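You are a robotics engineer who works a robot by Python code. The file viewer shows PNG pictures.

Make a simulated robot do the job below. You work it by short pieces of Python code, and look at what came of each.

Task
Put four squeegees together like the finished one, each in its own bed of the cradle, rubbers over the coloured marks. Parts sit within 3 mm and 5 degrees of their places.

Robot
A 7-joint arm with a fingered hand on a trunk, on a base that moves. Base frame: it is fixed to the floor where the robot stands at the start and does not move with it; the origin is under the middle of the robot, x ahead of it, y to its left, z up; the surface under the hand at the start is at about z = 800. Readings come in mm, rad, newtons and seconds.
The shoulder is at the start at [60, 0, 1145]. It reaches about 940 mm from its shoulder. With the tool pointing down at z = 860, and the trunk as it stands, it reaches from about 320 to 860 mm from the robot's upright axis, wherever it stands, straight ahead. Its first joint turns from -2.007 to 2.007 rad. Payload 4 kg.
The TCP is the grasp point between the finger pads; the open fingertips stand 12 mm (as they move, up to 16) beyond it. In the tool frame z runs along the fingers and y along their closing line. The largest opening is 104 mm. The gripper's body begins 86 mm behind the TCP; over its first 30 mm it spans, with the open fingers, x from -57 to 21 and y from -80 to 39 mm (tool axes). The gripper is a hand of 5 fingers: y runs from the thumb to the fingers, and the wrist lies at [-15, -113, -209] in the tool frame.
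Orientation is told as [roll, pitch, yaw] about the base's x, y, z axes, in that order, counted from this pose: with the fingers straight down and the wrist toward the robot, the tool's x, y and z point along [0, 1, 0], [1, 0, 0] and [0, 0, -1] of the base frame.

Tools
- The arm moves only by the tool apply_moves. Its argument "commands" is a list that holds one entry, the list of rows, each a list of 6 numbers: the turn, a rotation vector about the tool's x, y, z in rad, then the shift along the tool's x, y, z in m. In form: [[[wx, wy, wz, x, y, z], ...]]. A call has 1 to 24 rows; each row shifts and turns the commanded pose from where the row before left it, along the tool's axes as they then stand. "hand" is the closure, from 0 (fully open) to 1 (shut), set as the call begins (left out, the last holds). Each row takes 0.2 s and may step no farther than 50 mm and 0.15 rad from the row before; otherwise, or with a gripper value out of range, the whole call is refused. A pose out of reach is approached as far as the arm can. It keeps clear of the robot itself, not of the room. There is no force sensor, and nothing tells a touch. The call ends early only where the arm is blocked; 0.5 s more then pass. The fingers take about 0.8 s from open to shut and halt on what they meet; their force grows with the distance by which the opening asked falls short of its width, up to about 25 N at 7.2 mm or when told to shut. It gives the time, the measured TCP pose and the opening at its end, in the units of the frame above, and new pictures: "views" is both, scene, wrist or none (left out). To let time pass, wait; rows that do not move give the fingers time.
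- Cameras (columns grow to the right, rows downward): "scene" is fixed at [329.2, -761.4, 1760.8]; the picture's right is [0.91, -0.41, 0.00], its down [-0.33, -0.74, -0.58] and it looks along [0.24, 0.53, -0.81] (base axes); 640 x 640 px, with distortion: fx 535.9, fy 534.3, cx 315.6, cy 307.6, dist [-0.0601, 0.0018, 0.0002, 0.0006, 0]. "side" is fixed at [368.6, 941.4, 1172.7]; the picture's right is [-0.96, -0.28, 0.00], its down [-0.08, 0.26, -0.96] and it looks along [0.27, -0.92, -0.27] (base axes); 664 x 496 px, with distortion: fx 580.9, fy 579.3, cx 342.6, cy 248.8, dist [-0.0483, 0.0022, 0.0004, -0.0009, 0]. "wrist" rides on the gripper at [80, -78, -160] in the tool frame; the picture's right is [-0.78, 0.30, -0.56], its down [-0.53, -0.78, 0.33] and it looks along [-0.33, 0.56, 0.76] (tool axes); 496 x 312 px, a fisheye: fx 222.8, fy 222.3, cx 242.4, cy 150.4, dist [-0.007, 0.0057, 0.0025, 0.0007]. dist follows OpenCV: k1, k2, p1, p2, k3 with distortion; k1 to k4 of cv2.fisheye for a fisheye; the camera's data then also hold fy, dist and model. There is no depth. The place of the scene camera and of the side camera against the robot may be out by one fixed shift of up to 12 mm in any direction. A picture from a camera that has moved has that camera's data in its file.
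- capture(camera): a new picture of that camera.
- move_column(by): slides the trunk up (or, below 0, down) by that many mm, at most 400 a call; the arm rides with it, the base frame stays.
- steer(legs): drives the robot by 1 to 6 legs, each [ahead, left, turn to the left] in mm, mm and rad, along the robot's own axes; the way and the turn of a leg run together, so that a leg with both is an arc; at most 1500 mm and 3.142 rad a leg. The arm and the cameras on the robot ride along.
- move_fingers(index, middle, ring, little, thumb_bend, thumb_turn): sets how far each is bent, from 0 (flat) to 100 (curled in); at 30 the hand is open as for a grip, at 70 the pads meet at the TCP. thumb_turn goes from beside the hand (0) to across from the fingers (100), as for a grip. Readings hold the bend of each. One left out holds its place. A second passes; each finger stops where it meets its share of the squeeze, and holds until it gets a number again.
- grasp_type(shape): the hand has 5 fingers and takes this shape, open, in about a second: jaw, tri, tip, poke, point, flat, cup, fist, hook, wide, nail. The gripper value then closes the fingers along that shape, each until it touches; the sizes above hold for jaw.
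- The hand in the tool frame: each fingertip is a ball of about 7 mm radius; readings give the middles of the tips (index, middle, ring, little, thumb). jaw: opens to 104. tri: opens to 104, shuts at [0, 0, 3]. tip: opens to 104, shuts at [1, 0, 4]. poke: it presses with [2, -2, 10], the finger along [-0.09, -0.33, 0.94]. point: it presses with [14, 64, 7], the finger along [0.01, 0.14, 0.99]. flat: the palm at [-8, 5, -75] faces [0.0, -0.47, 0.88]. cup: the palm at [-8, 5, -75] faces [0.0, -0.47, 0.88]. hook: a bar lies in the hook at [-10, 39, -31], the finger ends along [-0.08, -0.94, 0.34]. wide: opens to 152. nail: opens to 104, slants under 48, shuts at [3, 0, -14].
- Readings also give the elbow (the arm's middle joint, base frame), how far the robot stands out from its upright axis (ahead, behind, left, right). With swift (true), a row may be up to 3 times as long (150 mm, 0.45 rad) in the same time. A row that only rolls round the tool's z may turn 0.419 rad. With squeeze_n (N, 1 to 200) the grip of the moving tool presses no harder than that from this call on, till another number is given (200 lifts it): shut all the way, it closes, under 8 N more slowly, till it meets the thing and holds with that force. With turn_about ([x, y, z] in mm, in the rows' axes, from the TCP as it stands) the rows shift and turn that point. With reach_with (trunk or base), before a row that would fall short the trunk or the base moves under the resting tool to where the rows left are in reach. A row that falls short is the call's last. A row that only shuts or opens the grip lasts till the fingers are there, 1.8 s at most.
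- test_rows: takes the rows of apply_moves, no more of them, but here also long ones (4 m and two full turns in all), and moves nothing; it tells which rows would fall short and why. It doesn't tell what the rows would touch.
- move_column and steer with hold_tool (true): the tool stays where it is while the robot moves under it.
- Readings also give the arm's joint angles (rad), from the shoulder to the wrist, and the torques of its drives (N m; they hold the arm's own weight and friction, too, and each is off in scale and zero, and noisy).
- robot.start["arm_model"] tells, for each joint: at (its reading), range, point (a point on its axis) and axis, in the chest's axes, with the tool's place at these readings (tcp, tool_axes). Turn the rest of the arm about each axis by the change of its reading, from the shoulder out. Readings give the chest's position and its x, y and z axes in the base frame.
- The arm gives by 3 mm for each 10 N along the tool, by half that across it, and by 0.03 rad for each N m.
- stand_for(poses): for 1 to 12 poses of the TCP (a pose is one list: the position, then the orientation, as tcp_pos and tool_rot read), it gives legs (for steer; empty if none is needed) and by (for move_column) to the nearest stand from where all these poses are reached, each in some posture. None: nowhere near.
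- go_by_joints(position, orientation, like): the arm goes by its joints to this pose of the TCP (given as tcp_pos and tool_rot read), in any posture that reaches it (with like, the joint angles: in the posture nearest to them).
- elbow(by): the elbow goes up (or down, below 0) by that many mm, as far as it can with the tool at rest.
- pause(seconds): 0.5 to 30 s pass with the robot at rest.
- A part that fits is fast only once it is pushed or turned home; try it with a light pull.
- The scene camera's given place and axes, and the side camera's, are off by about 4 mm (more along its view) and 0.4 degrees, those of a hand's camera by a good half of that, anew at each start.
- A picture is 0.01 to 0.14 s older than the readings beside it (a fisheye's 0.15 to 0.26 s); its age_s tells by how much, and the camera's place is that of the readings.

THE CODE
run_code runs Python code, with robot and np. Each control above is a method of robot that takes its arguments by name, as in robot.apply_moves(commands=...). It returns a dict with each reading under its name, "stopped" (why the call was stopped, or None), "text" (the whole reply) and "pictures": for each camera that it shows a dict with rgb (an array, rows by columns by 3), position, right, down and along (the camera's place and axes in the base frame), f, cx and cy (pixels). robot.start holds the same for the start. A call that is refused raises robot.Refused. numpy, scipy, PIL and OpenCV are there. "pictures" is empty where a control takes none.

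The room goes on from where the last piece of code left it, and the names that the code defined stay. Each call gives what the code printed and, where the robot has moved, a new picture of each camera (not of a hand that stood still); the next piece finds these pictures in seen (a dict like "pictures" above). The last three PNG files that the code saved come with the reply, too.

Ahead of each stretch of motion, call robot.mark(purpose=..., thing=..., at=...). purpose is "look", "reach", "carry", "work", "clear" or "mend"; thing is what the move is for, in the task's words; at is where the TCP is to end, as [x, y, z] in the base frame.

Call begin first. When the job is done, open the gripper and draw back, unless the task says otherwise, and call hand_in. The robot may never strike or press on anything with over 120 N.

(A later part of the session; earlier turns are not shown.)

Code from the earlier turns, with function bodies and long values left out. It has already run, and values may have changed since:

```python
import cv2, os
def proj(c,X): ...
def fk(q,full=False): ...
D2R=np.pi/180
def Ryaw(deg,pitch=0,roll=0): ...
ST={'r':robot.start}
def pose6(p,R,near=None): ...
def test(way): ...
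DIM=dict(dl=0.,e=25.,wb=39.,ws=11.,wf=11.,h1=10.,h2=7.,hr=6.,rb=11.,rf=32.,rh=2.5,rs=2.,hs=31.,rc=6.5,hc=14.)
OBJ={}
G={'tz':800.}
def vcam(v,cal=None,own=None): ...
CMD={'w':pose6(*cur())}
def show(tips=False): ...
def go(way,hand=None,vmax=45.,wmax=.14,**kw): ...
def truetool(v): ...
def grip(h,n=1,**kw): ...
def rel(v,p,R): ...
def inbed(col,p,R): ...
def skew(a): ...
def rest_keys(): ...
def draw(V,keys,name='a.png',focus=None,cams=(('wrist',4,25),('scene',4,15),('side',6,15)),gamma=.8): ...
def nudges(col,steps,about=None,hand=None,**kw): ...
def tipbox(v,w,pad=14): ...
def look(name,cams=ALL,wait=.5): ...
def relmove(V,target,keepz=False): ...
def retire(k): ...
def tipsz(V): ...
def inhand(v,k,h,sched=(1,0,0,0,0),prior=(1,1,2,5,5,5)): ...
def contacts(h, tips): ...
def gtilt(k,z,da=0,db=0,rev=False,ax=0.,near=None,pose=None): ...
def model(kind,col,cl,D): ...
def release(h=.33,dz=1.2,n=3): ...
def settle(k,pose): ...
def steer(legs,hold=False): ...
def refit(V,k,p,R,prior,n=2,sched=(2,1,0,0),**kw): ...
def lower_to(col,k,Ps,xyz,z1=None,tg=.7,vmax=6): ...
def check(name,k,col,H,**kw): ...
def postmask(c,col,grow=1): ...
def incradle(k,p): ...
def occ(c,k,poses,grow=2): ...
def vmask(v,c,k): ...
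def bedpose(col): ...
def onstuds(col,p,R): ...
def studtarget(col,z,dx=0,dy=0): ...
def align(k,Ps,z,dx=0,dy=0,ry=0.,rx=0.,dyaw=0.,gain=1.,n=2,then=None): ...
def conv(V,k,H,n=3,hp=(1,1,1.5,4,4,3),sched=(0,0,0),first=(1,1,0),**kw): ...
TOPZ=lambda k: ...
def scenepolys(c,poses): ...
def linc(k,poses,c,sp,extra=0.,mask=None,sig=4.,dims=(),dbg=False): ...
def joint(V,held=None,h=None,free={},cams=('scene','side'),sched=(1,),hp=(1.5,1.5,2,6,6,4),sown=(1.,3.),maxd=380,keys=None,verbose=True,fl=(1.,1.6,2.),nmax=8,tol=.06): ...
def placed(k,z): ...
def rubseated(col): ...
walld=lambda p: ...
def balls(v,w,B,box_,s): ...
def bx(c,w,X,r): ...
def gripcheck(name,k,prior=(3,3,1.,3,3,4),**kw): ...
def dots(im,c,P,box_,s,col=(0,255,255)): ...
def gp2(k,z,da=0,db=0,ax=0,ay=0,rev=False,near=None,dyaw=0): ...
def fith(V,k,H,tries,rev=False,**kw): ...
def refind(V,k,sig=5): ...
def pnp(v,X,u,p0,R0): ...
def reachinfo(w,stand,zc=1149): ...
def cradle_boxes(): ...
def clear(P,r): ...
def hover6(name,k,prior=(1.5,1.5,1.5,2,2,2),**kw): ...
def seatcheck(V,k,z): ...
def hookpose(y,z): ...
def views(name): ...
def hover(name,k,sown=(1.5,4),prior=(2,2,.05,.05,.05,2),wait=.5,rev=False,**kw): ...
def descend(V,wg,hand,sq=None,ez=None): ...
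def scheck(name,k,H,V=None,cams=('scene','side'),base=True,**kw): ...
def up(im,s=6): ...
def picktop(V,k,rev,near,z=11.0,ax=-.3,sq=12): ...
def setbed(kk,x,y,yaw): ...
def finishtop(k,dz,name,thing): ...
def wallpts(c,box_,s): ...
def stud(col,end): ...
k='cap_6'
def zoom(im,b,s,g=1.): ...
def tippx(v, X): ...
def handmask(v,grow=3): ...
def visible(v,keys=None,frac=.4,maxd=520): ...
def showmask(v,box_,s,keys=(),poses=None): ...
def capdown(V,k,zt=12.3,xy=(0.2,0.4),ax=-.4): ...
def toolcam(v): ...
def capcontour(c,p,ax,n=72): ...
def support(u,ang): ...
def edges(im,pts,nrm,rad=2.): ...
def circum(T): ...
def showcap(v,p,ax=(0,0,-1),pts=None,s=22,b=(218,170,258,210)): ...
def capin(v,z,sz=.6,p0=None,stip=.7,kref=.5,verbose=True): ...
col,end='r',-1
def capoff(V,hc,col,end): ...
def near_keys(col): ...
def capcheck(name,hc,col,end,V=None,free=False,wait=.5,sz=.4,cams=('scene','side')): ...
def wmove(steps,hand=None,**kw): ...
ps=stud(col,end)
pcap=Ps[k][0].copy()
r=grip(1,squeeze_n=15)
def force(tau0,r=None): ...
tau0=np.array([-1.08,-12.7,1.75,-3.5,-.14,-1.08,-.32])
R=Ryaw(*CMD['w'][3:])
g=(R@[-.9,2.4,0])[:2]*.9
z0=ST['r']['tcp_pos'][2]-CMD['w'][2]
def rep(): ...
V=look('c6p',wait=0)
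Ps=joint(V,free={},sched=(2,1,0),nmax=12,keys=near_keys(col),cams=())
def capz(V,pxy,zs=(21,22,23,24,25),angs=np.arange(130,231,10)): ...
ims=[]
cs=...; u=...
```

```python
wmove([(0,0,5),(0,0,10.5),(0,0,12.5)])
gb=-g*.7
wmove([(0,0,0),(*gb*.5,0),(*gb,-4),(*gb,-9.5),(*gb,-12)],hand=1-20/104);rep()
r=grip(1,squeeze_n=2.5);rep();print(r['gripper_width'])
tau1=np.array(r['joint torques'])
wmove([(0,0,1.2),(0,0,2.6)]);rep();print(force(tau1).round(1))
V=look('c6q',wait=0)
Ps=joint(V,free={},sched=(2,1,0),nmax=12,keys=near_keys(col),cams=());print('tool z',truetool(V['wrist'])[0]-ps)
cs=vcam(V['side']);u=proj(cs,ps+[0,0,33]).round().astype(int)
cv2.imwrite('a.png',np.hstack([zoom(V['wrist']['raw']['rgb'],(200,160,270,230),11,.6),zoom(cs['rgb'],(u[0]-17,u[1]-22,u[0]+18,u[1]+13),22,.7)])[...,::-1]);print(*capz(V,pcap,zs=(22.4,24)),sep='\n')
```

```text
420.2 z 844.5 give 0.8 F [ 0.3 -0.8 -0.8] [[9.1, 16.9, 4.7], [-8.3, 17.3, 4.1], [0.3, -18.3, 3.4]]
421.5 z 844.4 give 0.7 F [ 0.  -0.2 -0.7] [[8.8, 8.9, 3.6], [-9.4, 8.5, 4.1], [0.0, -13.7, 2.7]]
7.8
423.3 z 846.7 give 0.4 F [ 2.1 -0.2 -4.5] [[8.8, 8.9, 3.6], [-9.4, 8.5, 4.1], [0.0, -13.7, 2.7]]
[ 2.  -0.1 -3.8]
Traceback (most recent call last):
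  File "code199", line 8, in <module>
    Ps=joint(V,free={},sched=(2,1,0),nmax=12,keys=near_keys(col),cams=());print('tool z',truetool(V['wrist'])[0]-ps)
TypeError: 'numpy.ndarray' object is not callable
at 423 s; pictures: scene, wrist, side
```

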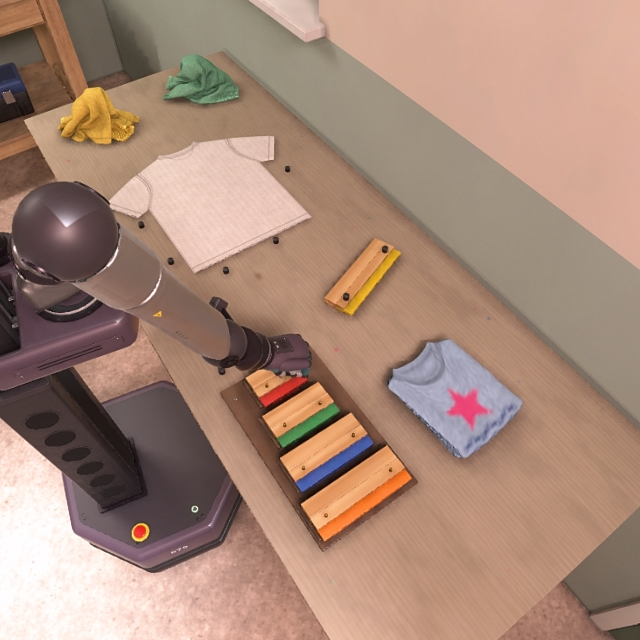

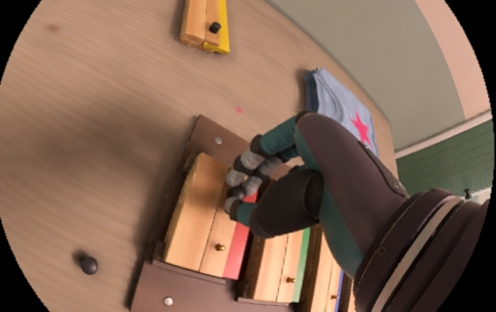

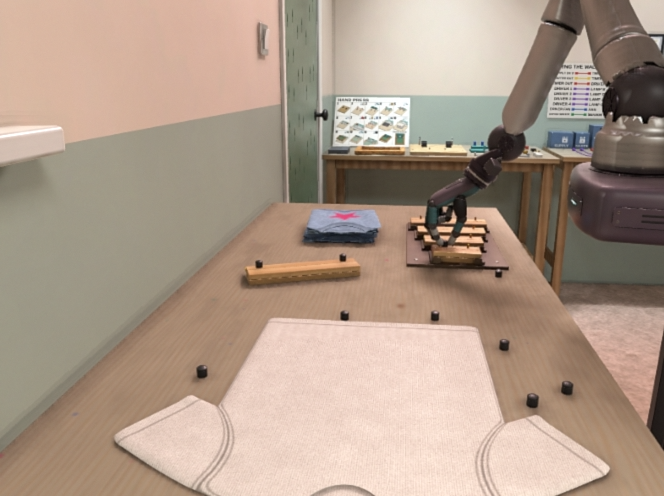

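```python
def gb(a,s):
    a=np.ascontiguousarray(a);return cv2.GaussianBlur(a,(0,0),s,borderType=cv2.BORDER_REPLICATE).reshape(a.shape)
Vx=views('c6f')
Px=joint(Vx,free={k:[.7,.7,3,1,1,.05],'top_r':[.6,.6,.3,.3,.3,.6],'base_r':[.6,.6,.05,.05,.05,.6]},sched=(2,1,0,0),nmax=14,keys=near_keys(col)+[k])
print(Px[k][0]-ps,inbed('r',*Px['top_r']))
V=views('c6q')
Ps=joint(V,free={'top_r':[1,1,3,4,4,1],'rub_r':[1,1,3,4,4,1],'base_r':[1,1,3,4,4,1]},sched=(2,1,0,0),nmax=14,keys=near_keys(col))
for kk in ('top_r','rub_r','base_r'): print(kk,inbed('r',*Ps[kk]))
print('tool',truetool(V['wrist'])[0]-ps);print(*capz(V,pcap,zs=(22.4,24)),sep='\n');capin(V['wrist'],13)
ims=[]
for nm in ('c6p','c6q'):
    Vx=views(nm);cs=vcam(Vx['side']);u=proj(cs,ps+[-25,0,22]).round().astype(int);ims.append(np.hstack([zoom(Vx['wrist']['raw']['rgb'],(190,160,270,230),8,.6),zoom(cs['rgb'],(u[0]-36,u[1]-22,u[0]+36,u[1]+18),14,.7)]))
cv2.imwrite('a.png',np.vstack(ims)[...,::-1])
```

```text
own [ 1.3 -0.   0.1  0.1 -1.3  3.3] cmderr [-0.27  2.79 -0.36 -0.41  0.24  0.11] {'wr:top_r': 2.9, 'wr:top_g': 2.2, 'wr:rub_r': 3.5, 'wr:rub_g': 3.0, 'wr:base_g': 3.0, 'wr:base_r': 2.2, 'wr:cap_6': 1.1, 'sc:cap_6': 0.4, 'sc:top_r': 1.6, 'sc:base_r': 0.4, 'si:cap_6': 1.6, 'si:top_r': 4.7, 'si:base_r': 3.2} its 12 step 0.04
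[ 0.48145064 -0.49179626 24.02067641] (array([-0.52,  0.5 , 11.35]), array([0.06, 0.13, 0.7 ]))
own [ 0.8  0.3 -0.7 -0.5 -0.6 -0.9] cmderr [-0.04  2.91 -1.21 -0.57  0.23  0.04] {'wr:top_r': 2.0, 'wr:top_g': 1.8, 'wr:rub_r': 0.4, 'wr:rub_g': 1.8, 'wr:base_g': 3.2, 'wr:base_r': 0.5, 'sc:top_r': 2.0, 'sc:rub_r': 2.2, 'sc:base_r': 1.1, 'si:top_r': 5.0, 'si:rub_r': 0.3, 'si:base_r': 0.9} its 16 step 0.26
top_r (array([-0.49,  0.8 , 12.07]), array([-0.39,  1.42,  0.21]))
rub_r (array([-0.57,  1.38,  6.84]), array([4.19, 1.5 , 0.75]))
base_r (array([-0.34,  0.  ,  3.22]), array([-1.25,  0.69, -0.17]))
tool [ 0.34887162  0.30040343 37.11757028]
(22.4, [-2.2, -2.1, -0.8, -1.2, -1.3, -1.4, -1.4, -1.2, -0.9, -0.7, -0.8])
(24, [-2.4, -2.2, 0.1, -0.3, -0.4, -0.5, -0.5, -0.3, -0.2, -0.4, -0.5])
cap in hand [-0.9  -0.19 12.55] tips [-0.09 -0.65] 13.05 res [0.0, 0.1, 0.1, -0.0, 0.1, 0.0, 0.1, 0.1, 0.0, 0.0, -0.1, 0.0, 0.2]
at 423 s; pictures: a.png
```

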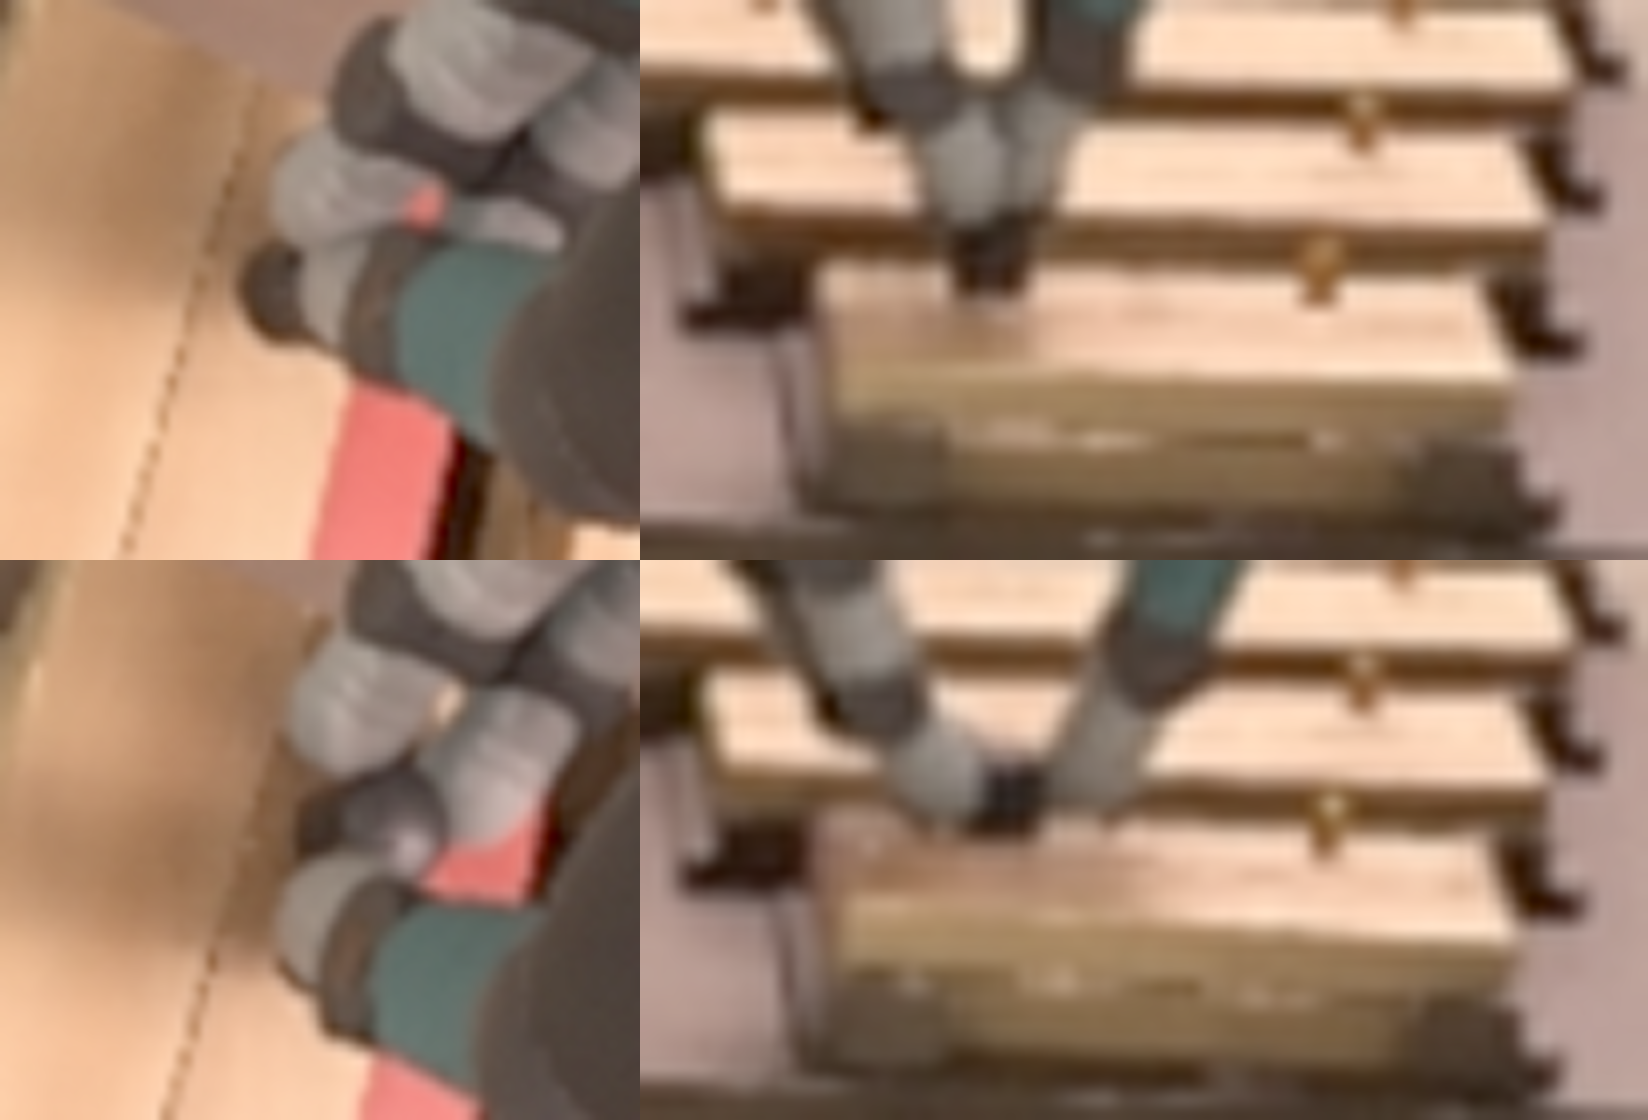

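```python
o=OBJ['cap_6'];o.update(p=stud('r',-1)+[0,0,22.4],R=np.eye(3),held=False,dz=DIM['pt']+22.4);CAPS={('r',-1):'cap_6'}
wmove([(0,0,-1.4),(0,0,-2.6)])
def tocap(k,yaw,via=(),err=(.5,2,0),vmax=45,zl=872):
    pc=OBJ[k]['p'];w0=np.array(CMD['w'])
    robot.mark(purpose='clear',thing='cap',at=[float(w0[0]),float(w0[1]),862.])
    wmove([(0,0,0),(0,0,2),(0,0,9)],hand=1-26/104)
    w0=np.array(CMD['w']);wh=np.array([pc[0]-err[0],pc[1]-err[1],G['tz']+30-err[2],yaw,-.5,0])
    nx=np.array(via[0][:2] if via else wh[:2]);u=(nx-w0[:2])/np.linalg.norm(nx-w0[:2]);pv=np.array(via[-1][:2] if via else w0[:2]);u2=(wh[:2]-pv)/np.linalg.norm(wh[:2]-pv)
    way=[[*(w0[:2]+u*4),zl,*w0[3:]]]+[[x,y,zl,yw,-.5,0] for x,y,yw in via]+[[*(wh[:2]-u2*35),zl-12,yaw,-.5,0],list(wh)]
    tt=test(way);assert 'every row' in tt,tt
    robot.mark(purpose='reach',thing='cap',at=[float(pc[0]),float(pc[1]),G['tz']+14.5])
    go(way,vmax=vmax)
    return caphover(k)
def caphover(k,V=None):
    V=V or look(k+'h');show(True);pc=OBJ[k]['p'].copy()
    keys=[j for j in OBJ if j[:3]=='cap' and not OBJ[j].get('old') and not OBJ[j].get('held') and not OBJ[j].get('dz')]
    Ps=joint(V,free={k:[1,1,.05,.05,.05,.05]},sown=(1.2,3),sched=(2,1,0,0),nmax=12,keys=keys)
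    print('moved',(Ps[k][0]-pc).round(2),'in tool',rel(V['wrist'],*Ps[k])[0].round(2),tipsz(V));settle(k,Ps[k]);draw(V,[k],cams=(('wrist',7,30),('scene',7,20),('side',9,20)));return V
k='cap_3';V=tocap(k,0)
Ps=joint(V,free={'top_r':[1,1,2,2,2,1],'cap_6':[1,1,2,1,1,.05]},sched=(2,1,0),nmax=12,keys=near_keys('r')+['cap_6'],verbose=False);print(inbed('r',*Ps['top_r']),Ps['cap_6'][0]-stud('r',-1))
```

```text
t 429.7 tcp [462.3, 50.9, 832.7, -0.34, -0.29, -0.0] err [2.33, 2.07, 1.24, -0.34, 0.21, -0.0] width 26.2 q [-0.1, 0.87, 0.44, 2.45, 0.64, -0.93, -0.31] chest [108.4, -75.4, 1146.0]
  bend [60.0, 60.0, 95.0, 96.0, 60.0, 100.0] tips [[9.9, 19.7, 4.3], [-9.7, 19.6, 5.0], [-24.5, -7.5, -55.7], [-36.1, -7.0, -62.3], [-0.4, -20.9, 2.7]] tau [-1.16, -12.17, 0.39, -1.37, -0.34, -1.05, -0.31]
own [ 0.9  0.1 -0.4 -1.7 -3.1 -0.7] cmderr [ 2.06  2.37  0.27 -0.42  0.14 -0.13] {'wr:cap_2': 4.9, 'wr:cap_3': 2.4, 'wr:cap_4': 1.5, 'sc:cap_3': 1.1, 'si:cap_3': 2.6} its 8 step 0.02
moved [-0.05  0.08 -0.01] in tool [-0.23 -1.8  30.27] [26.1 25.4 27.4]
(array([ 0.75,  0.94, 12.73]), array([ 0.24, -0.11,  0.08])) [-0.89152227  0.76909268 21.79663029]
at 430 s; pictures: scene, wrist, side, a.png
```

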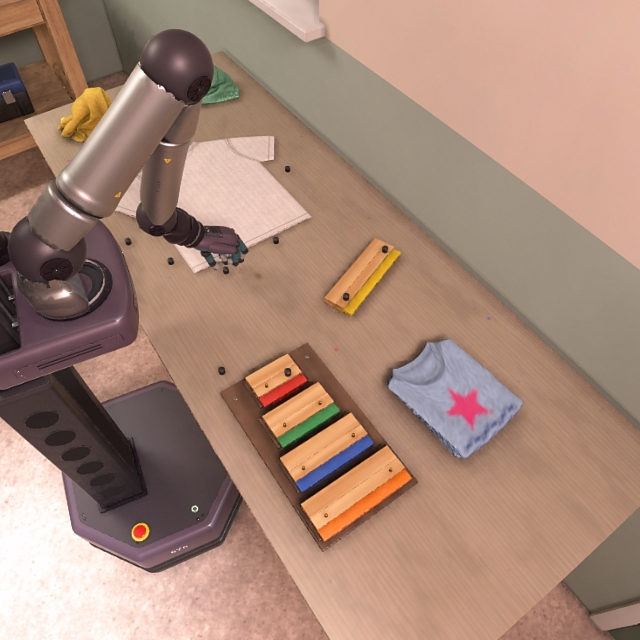

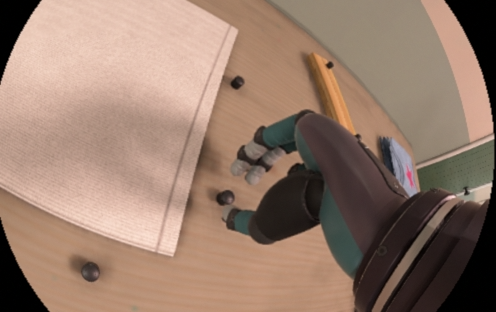

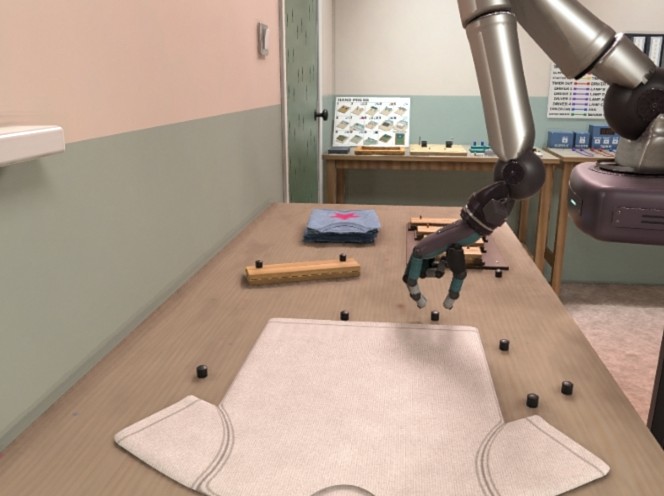

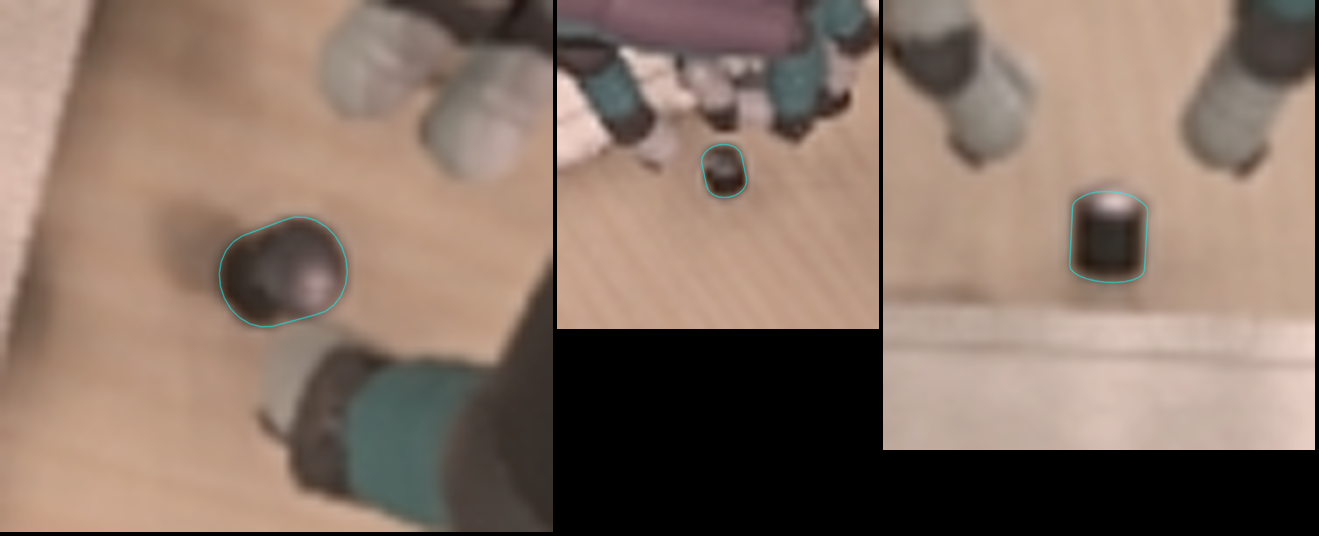

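```python
def pickcap(V,k,zt=14.5,sq=10):
    own=V['wrist']['own'].copy();wg=capdown(V,k,zt=zt,xy=(-.2,.6))
    r=grip(1,squeeze_n=sq);show(True);assert 3<r['gripper_width']<12
    V2=look(k+'g',wait=0);V2['wrist']['own']=own;z=rel(V2['wrist'],OBJ[k]['p'],np.eye(3))[0];print('cap by reading',z.round(2))
    hc=capin(V2['wrist'],.7*z[2]+.3*zt,sz=.5);return V2,hc
def carrycap(k,hc,col,end,via=(),yaw=5,err=(-.8,3.3,-.3),zl=874,vmax=40):
    retire(k);ps=stud(col,end);zt=ps[2]+DIM['ht']
    Rg=Ryaw(yaw-.5,-.2,0);wt=np.array(pose6(np.r_[ps[:2],zt+18]-Rg@hc,Rg,yaw))-[*err,-.5,.2,-.1]
    robot.mark(purpose='carry',thing='cap',at=[float(wt[0]),float(wt[1]),float(zt-7+hc[2])])
    w0=np.array(CMD['w']);nx=np.array(via[0][:2] if via else wt[:2]);u=(nx-w0[:2])/np.linalg.norm(nx-w0[:2]);pv=np.array(via[-1][:2] if via else w0[:2]);u2=(wt[:2]-pv)/np.linalg.norm(wt[:2]-pv)
    way=[list(w0+[0,0,20,0,0,0]),[*(w0[:2]+u*40),zl,*w0[3:]]]+[[x,y,zl+2,yw,*wt[4:]] for x,y,yw in via]+[[*(wt[:2]-u2*12),zl+2,*wt[3:]],list(wt)]
    tt=test(way);assert 'every row' in tt,tt
    go(way,vmax=vmax)
    return capcheck(k+'a',hc,col,end,free=True)
V,hc=pickcap(V,k)
cv2.imwrite('b.png',showcap(V['wrist'],hc,s=12,b=(205,160,265,220))[...,::-1])
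assert 12<hc[2]<15.6
col,end='g',-1
V,hc,d=carrycap(k,hc,col,end)
```

```text
t 432.3 tcp [460.8, 52.7, 816.6, -0.4, -0.74, 0.11] err [2.26, 3.85, 1.33, -0.4, -0.02, 0.08] width 3.7 q [-0.11, 0.96, 0.42, 2.44, 0.59, -1.0, -0.27] chest [108.4, -75.4, 1146.1]
  bend [68.0, 66.0, 97.0, 98.0, 69.0, 100.0] tips [[8.7, 9.5, 4.0], [-8.1, 11.2, 5.7], [-24.7, -7.4, -58.1], [-35.5, -8.5, -63.4], [1.0, -11.0, 3.0]] tau [-1.06, -12.89, 0.51, -0.75, -0.25, -0.97, -0.34]
cap by reading [-1.46 -0.38 14.83]
cap in hand [-2.2   1.14 14.37] tips [-0.62  1.3 ] 12.41 res [0.0, -0.0, 0.1, 0.4, 0.5, 0.3, -0.1, 0.3, 0.5, 0.4, 0.3, 0.4, 0.4]
t 436.9 tcp [513.5, -357.7, 872.2, 4.53, -0.52, 0.11] err [0.17, 4.45, -0.06, -0.47, -0.12, 0.01] width 3.0 q [1.68, 1.09, 0.96, 1.96, -1.05, 0.22, -0.26] chest [107.9, -77.1, 1145.2]
  bend [70.0, 68.0, 100.0, 100.0, 69.0, 100.0] tips [[9.7, 6.8, 3.8], [-9.1, 9.2, 4.6], [-25.1, -3.7, -65.4], [-36.8, -4.8, -71.3], [-0.1, -10.5, 3.3]] tau [-1.06, -14.14, 5.01, -3.89, -0.09, -1.05, -0.34]
cap in hand [-1.53  1.36 14.19] tips [-0.57  1.19] 11.7 res [0.1, -0.0, 0.0, -0.0, 0.0, 0.4, -0.3, 1.0, 0.3, 0.0, -0.1, 0.1, 0.4]
own [ 0.7  0.1 -0.4 -2.2 -2.   0. ] cmderr [-0.94  3.28 -0.58 -0.47 -0.2  -0.12] {'wr:top_b': 1.4, 'wr:top_r': 4.9, 'wr:top_g': 1.6, 'wr:rub_b': 1.7, 'wr:rub_r': 3.9, 'wr:rub_g': 2.0, 'wr:base_b': 2.2, 'wr:base_g': 1.1, 'sc:top_g': 1.9, 'sc:base_g': 0.1, 'si:top_g': 3.1, 'si:base_g': 0.0} its 6 step 0.05
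top_g (array([ 0.12,  0.41, 11.47]), array([-0.06,  0.07,  0.46]))
base_g (array([0.52, 0.34, 0.  ]), array([-0.  , -0.  ,  0.39]))
cap over stud tip [ 0.24  0.18 17.91]
at 437 s; pictures: scene, wrist, side, b.png, a.png
```

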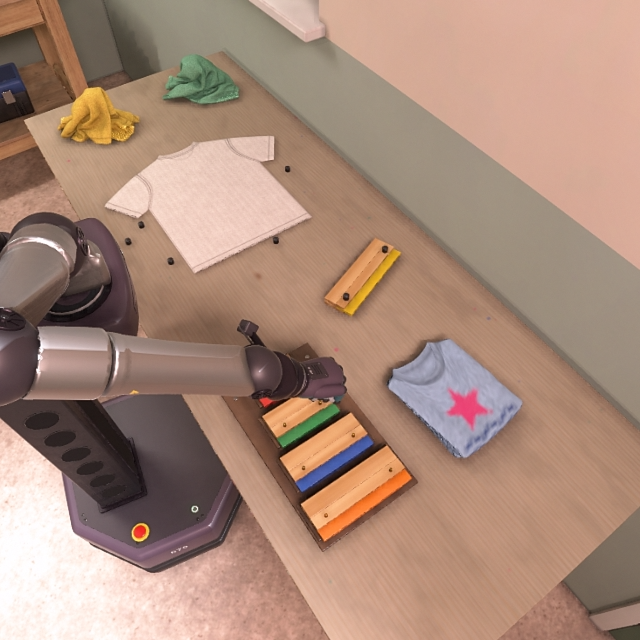

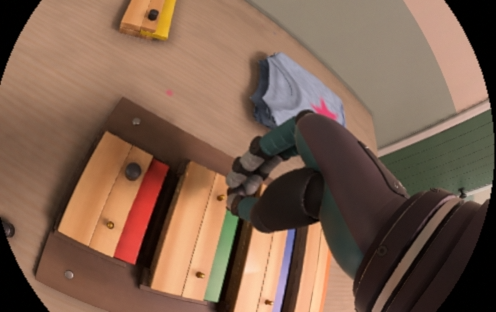

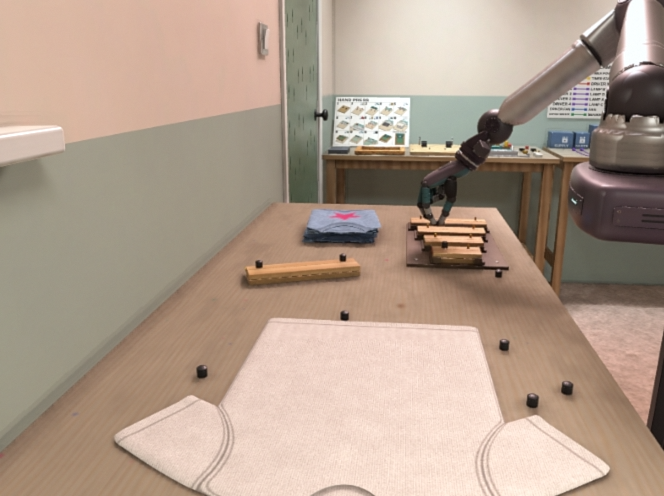

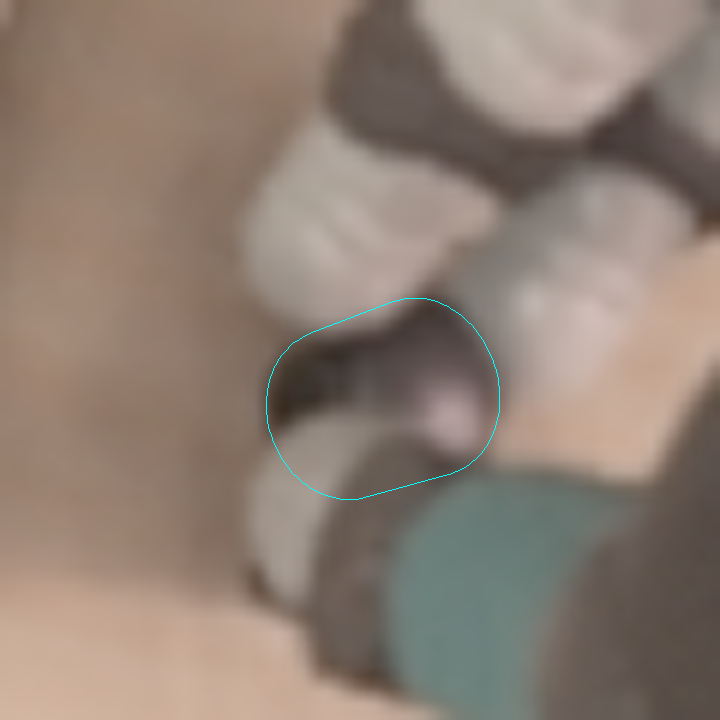

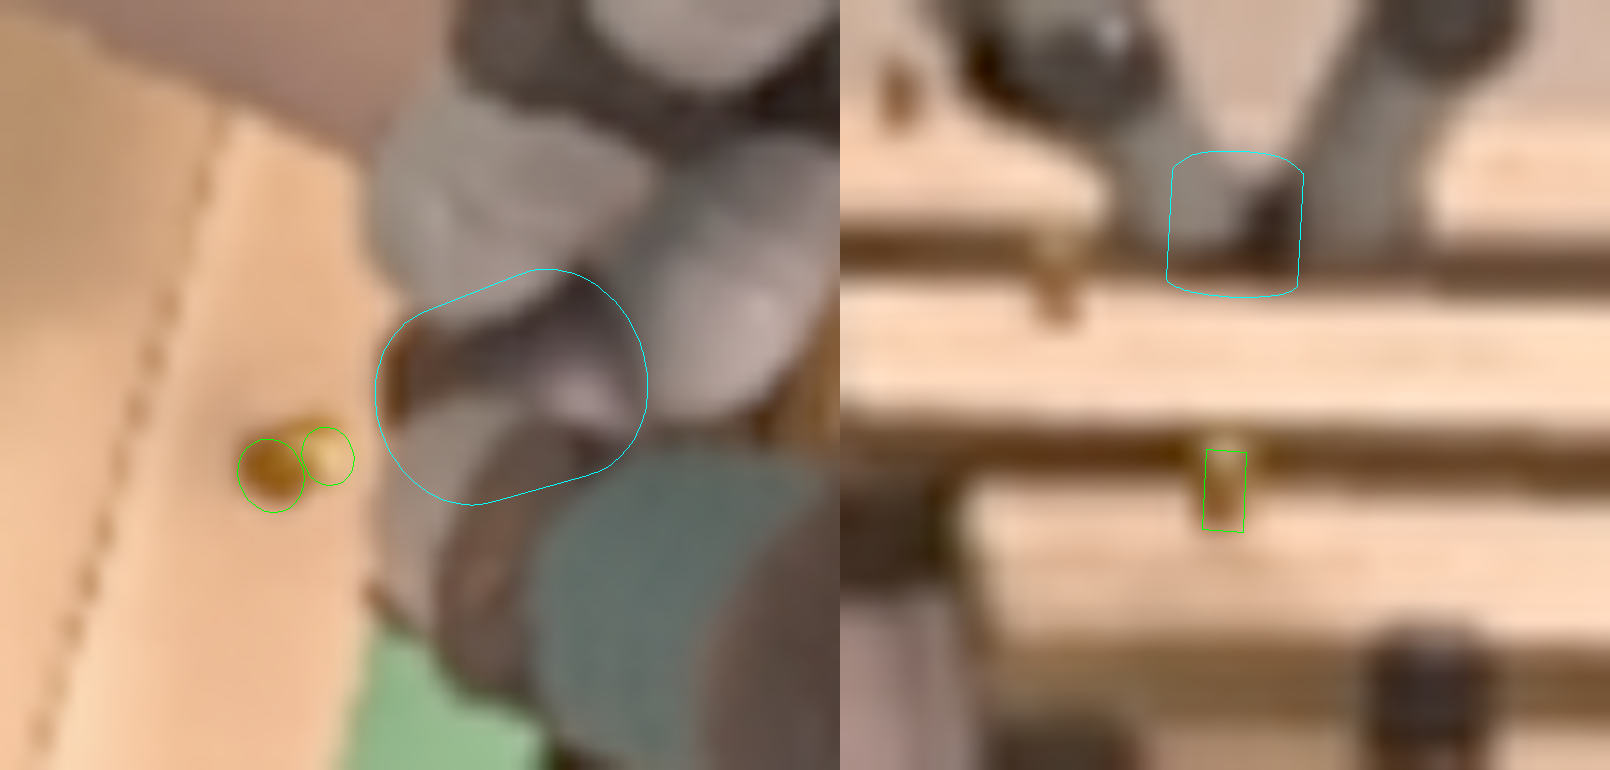

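```python
def refitsq(V,cols,s=1.,cams=('scene','side'),zfree=.3):
    fr={}
    for c in cols:
        fr['top_'+c]=[s,s,zfree,zfree,zfree,s];fr['rub_'+c]=[s,s,.05,.05,.05,s];fr['base_'+c]=[s,s,.05,.05,.05,s]
    keys=list({j for c in cols for j in near_keys(c)})+[j for (c,e),j in CAPS.items() if c in cols]
    for (c,e),j in CAPS.items():
        if c in cols: fr[j]=[s,s,1.5,.3,.3,.05]
    Ps=joint(V,free=fr,sched=(2,1,0,0),nmax=14,keys=keys,cams=cams)
    for j in fr:
        if j[:3]!='cap': print(j,*[x.round(2).tolist() for x in inbed(j[-1],*Ps[j])],end='; ');settle(j,Ps[j])
    print()
    for (c,e),j in CAPS.items():
        if c in cols: print(j,c,e,(Ps[j][0]-stud(c,e)).round(2));settle(j,Ps[j])
    return Ps
Ps=refitsq(V,'rg',cams=('side',))
V,hc,d=capcheck('x',hc,col,end,V=V)
```

```text
own [ 0.7  0.2 -0.9 -3.9  1.8 -0.9] cmderr [-0.91  3.36 -1.09 -0.52  0.03 -0.2 ] {'wr:top_b': 0.8, 'wr:top_r': 2.5, 'wr:top_g': 1.6, 'wr:rub_b': 1.4, 'wr:rub_r': 1.8, 'wr:rub_g': 1.4, 'wr:base_b': 1.5, 'wr:base_g': 0.4, 'wr:cap_6': 1.4, 'si:top_r': 4.2, 'si:rub_r': 0.5, 'si:base_r': 3.8, 'si:top_g': 2.7, 'si:rub_g': 0.4, 'si:base_g': 0.0, 'si:cap_6': 1.3} its 16 step 0.21
top_r [0.45, 0.27, 11.3] [0.43, 0.1, 0.07]; rub_r [0.2, 0.3, 8.02] [-0.0, -0.0, 0.72]; base_r [-1.15, 1.26, 0.01] [-0.0, 0.0, 0.38]; top_g [0.21, 0.21, 11.31] [-0.01, 0.01, 0.58]; rub_g [-0.05, 0.69, 7.99] [-0.0, 0.0, 0.1]; base_g [0.25, 0.17, -0.0] [-0.0, -0.0, 0.51]; 
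cap_6 r -1 [-1.72  0.75 23.07]
t 436.9 tcp [513.5, -357.7, 872.2, 4.53, -0.52, 0.11] err [0.17, 4.45, -0.06, -0.47, -0.12, 0.01] width 3.0 q [1.68, 1.09, 0.96, 1.96, -1.05, 0.22, -0.26] chest [107.9, -77.1, 1145.2]
  bend [70.0, 68.0, 100.0, 100.0, 69.0, 100.0] tips [[9.7, 6.8, 3.8], [-9.1, 9.2, 4.6], [-25.1, -3.7, -65.4], [-36.8, -4.8, -71.3], [-0.1, -10.5, 3.3]] tau [-1.06, -14.14, 5.01, -3.89, -0.09, -1.05, -0.34]
cap in hand [-1.46  1.28 14.04] tips [-0.57  1.19] 11.7 res [0.1, -0.0, 0.0, -0.0, 0.0, 0.4, -0.3, 1.0, 0.3, 0.0, -0.1, 0.1, 0.4]
own [ 0.9  0.1 -0.8 -2.5  5.4 -1.8] cmderr [-0.73  3.29 -1.02 -0.57  0.22 -0.1 ] {'wr:top_b': 2.1, 'wr:top_r': 4.0, 'wr:top_g': 1.0, 'wr:rub_b': 1.9, 'wr:rub_r': 3.2, 'wr:rub_g': 1.0, 'wr:base_b': 1.8, 'wr:base_g': 0.8} its 5 step 0.0
cap over stud tip [ 0.04 -0.05 17.62]
at 437 s; pictures: a.png
```

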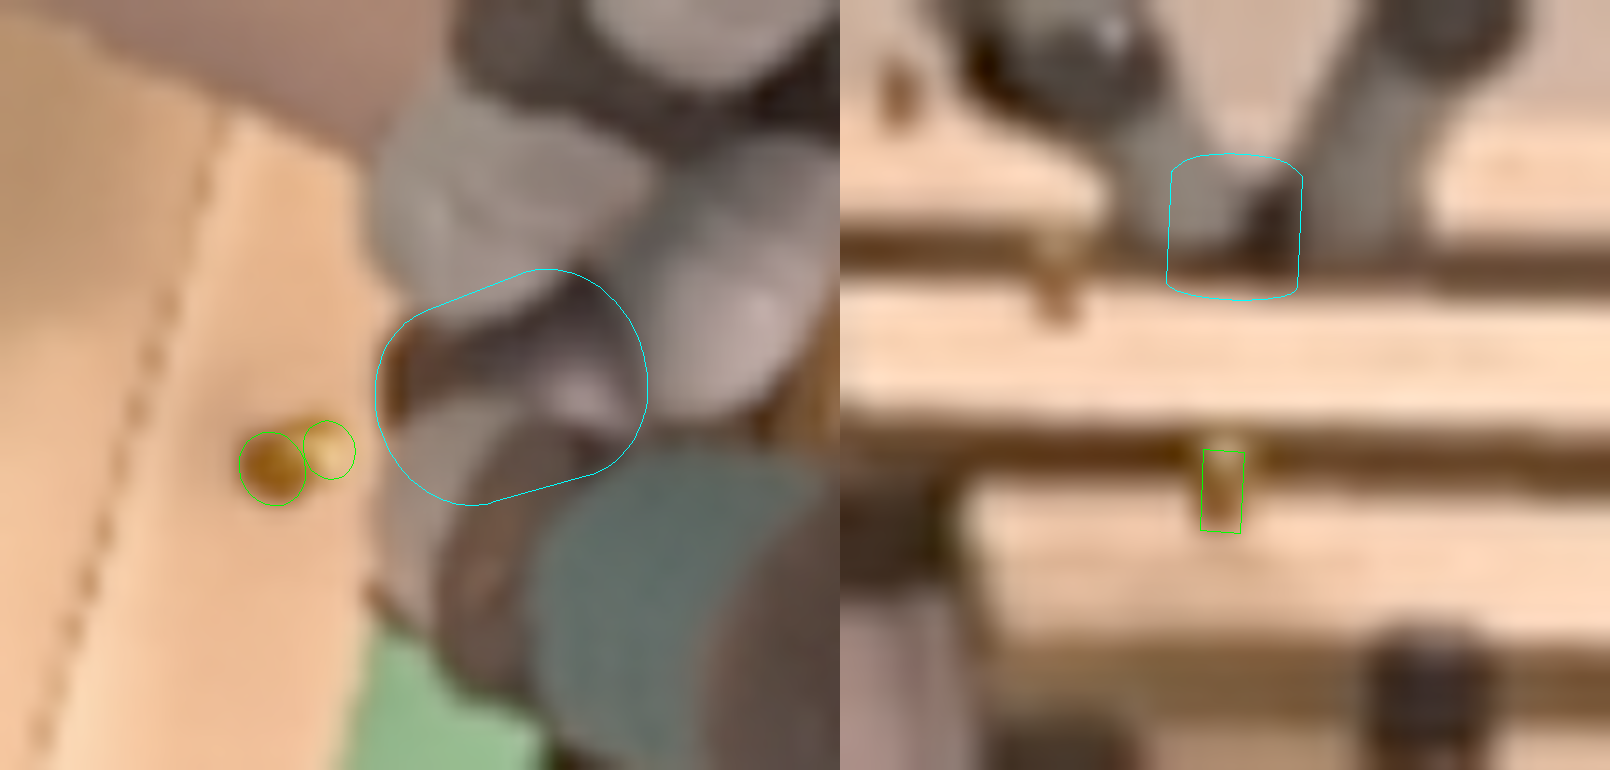

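```python
OBJ['base_r']['p'][:2]=OBJ['top_r']['p'][:2];OBJ['base_r']['R']=OBJ['top_r']['R'].copy();OBJ['cap_6']['p'][2]=OBJ['base_r']['p'][2]+22.4
def capnear(k,hc,d,col,end,h=1.9):
    dz=h-d[2];g=-d[:2]*.9
    wmove([(*g*.6,dz*.2),(*g,dz*.55),(*g,dz*.85),(*g,dz)])
    return capcheck(k+'b',hc,col,end)
V,hc,d=capnear(k,hc,d,col,end)
```

```text
t 438.6 tcp [513.4, -358.5, 856.9, 4.53, -0.52, 0.11] err [0.1, 3.61, 0.36, -0.47, -0.12, 0.01] width 3.0 q [1.65, 1.1, 0.9, 1.95, -1.06, 0.18, -0.25] chest [107.9, -77.1, 1145.2]
  bend [70.0, 68.0, 100.0, 100.0, 69.0, 100.0] tips [[9.7, 6.8, 3.8], [-9.1, 9.2, 4.6], [-25.1, -3.7, -65.4], [-36.8, -4.8, -71.3], [-0.1, -10.5, 3.3]] tau [-1.0, -14.81, 4.81, -3.53, -0.07, -1.06, -0.33]
cap in hand [-1.19  1.25 13.93] tips [-0.57  1.19] 11.7 res [-0.1, 0.0, 0.2, 0.1, 0.1, 0.1, -0.3, 0.8, 0.6, 1.9, -0.1, -0.0, 0.2]
own [ 0.7 -0.1 -0.5 -3.1  3.4 -0.1] cmderr [-0.4   3.24 -0.61 -0.52  0.08 -0.06] {'wr:top_b': 1.5, 'wr:top_r': 3.6, 'wr:top_g': 1.9, 'wr:rub_b': 1.3, 'wr:rub_r': 1.3, 'wr:rub_g': 1.5, 'wr:base_b': 2.0, 'wr:base_g': 1.1} its 4 step 0.0
cap over stud tip [0.33 0.22 2.42]
at 439 s; pictures: scene, wrist, side, a.png
```

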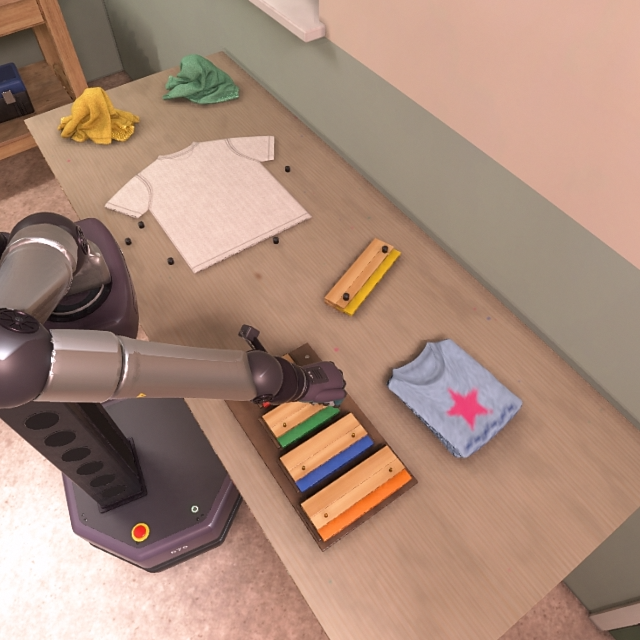

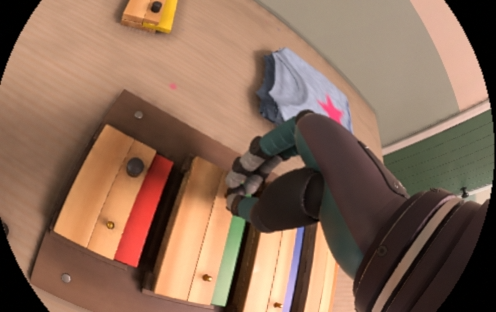

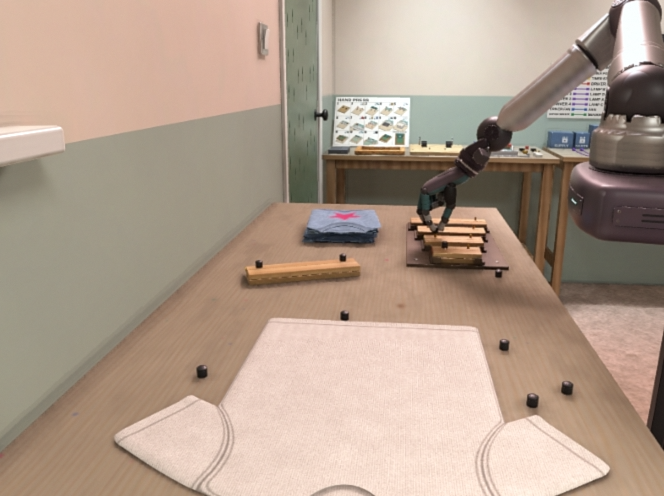

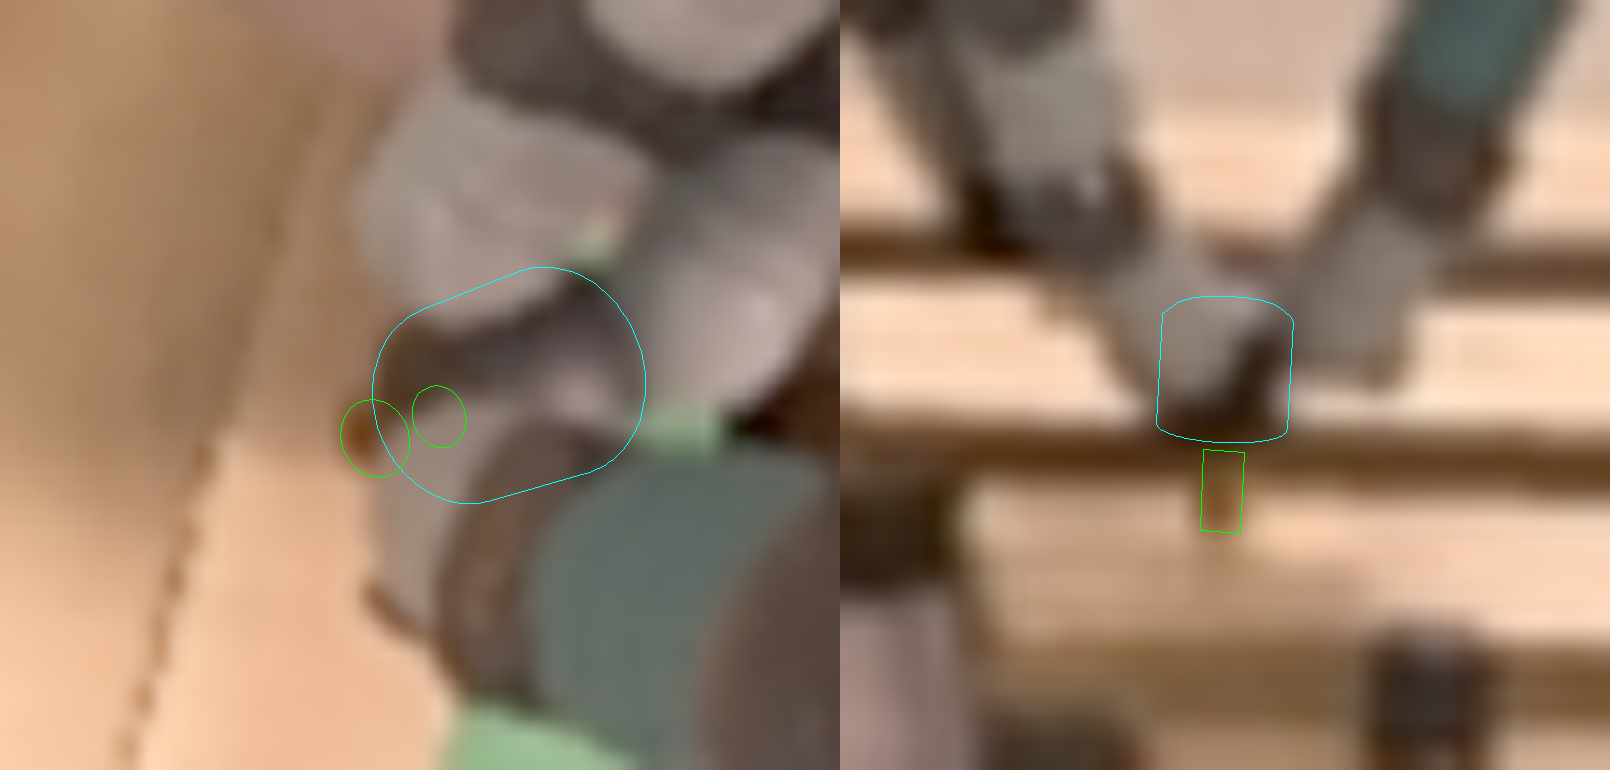

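```python
tau0=np.array(ST['r']['joint torques']);z0=ST['r']['tcp_pos'][2]-CMD['w'][2]
g=np.array([-.5,-.15])
wmove([(*g,-.8),(*g,-2),(*g,-3.3),(*g,-5),(*g,-7)])
V,hc2,d=capcheck(k+'c',hc,col,end,sz=1.0);rep()
```

```text
t 440.6 tcp [511.9, -358.6, 848.5, 4.53, -0.52, 0.11] err [-0.9, 3.66, -1.04, -0.47, -0.12, 0.01] width 4.6 q [1.64, 1.11, 0.88, 1.95, -1.07, 0.15, -0.25] chest [108.0, -77.1, 1145.2]
  bend [70.0, 69.0, 100.0, 100.0, 69.0, 100.0] tips [[8.4, 7.7, 3.2], [-8.9, 9.6, 3.9], [-25.1, -3.7, -65.4], [-36.8, -4.8, -71.3], [0.7, -10.0, 3.5]] tau [-1.12, -14.89, 4.7, -3.32, -0.08, -1.01, -0.31]
cap in hand [-1.03  1.64 13.62] tips [-1.06  1.29] 11.43 res [0.2, -0.1, 0.1, 0.0, 0.1, 0.1, 0.0, 0.0, 0.2, 0.3, 0.0, 0.1, 0.1]
own [ 0.4 -0.2 -0.4 -0.9  3.4 -0.1] cmderr [-1.11  3.33 -1.02 -0.46  0.03 -0.1 ] {'wr:top_b': 1.3, 'wr:top_r': 1.7, 'wr:top_g': 1.5, 'wr:rub_b': 1.1, 'wr:rub_r': 1.6, 'wr:rub_g': 2.0, 'wr:base_b': 0.9, 'wr:base_g': 1.0} its 3 step 0.04
cap over stud tip [-0.51  0.34 -4.67]
440.6 z 848.5 give -1.4 F [ 0.3 -0.3 -0.2] [[8.4, 7.7, 3.2], [-8.9, 9.6, 3.9], [0.7, -10.0, 3.5]]
at 441 s; pictures: scene, wrist, side, a.png
```

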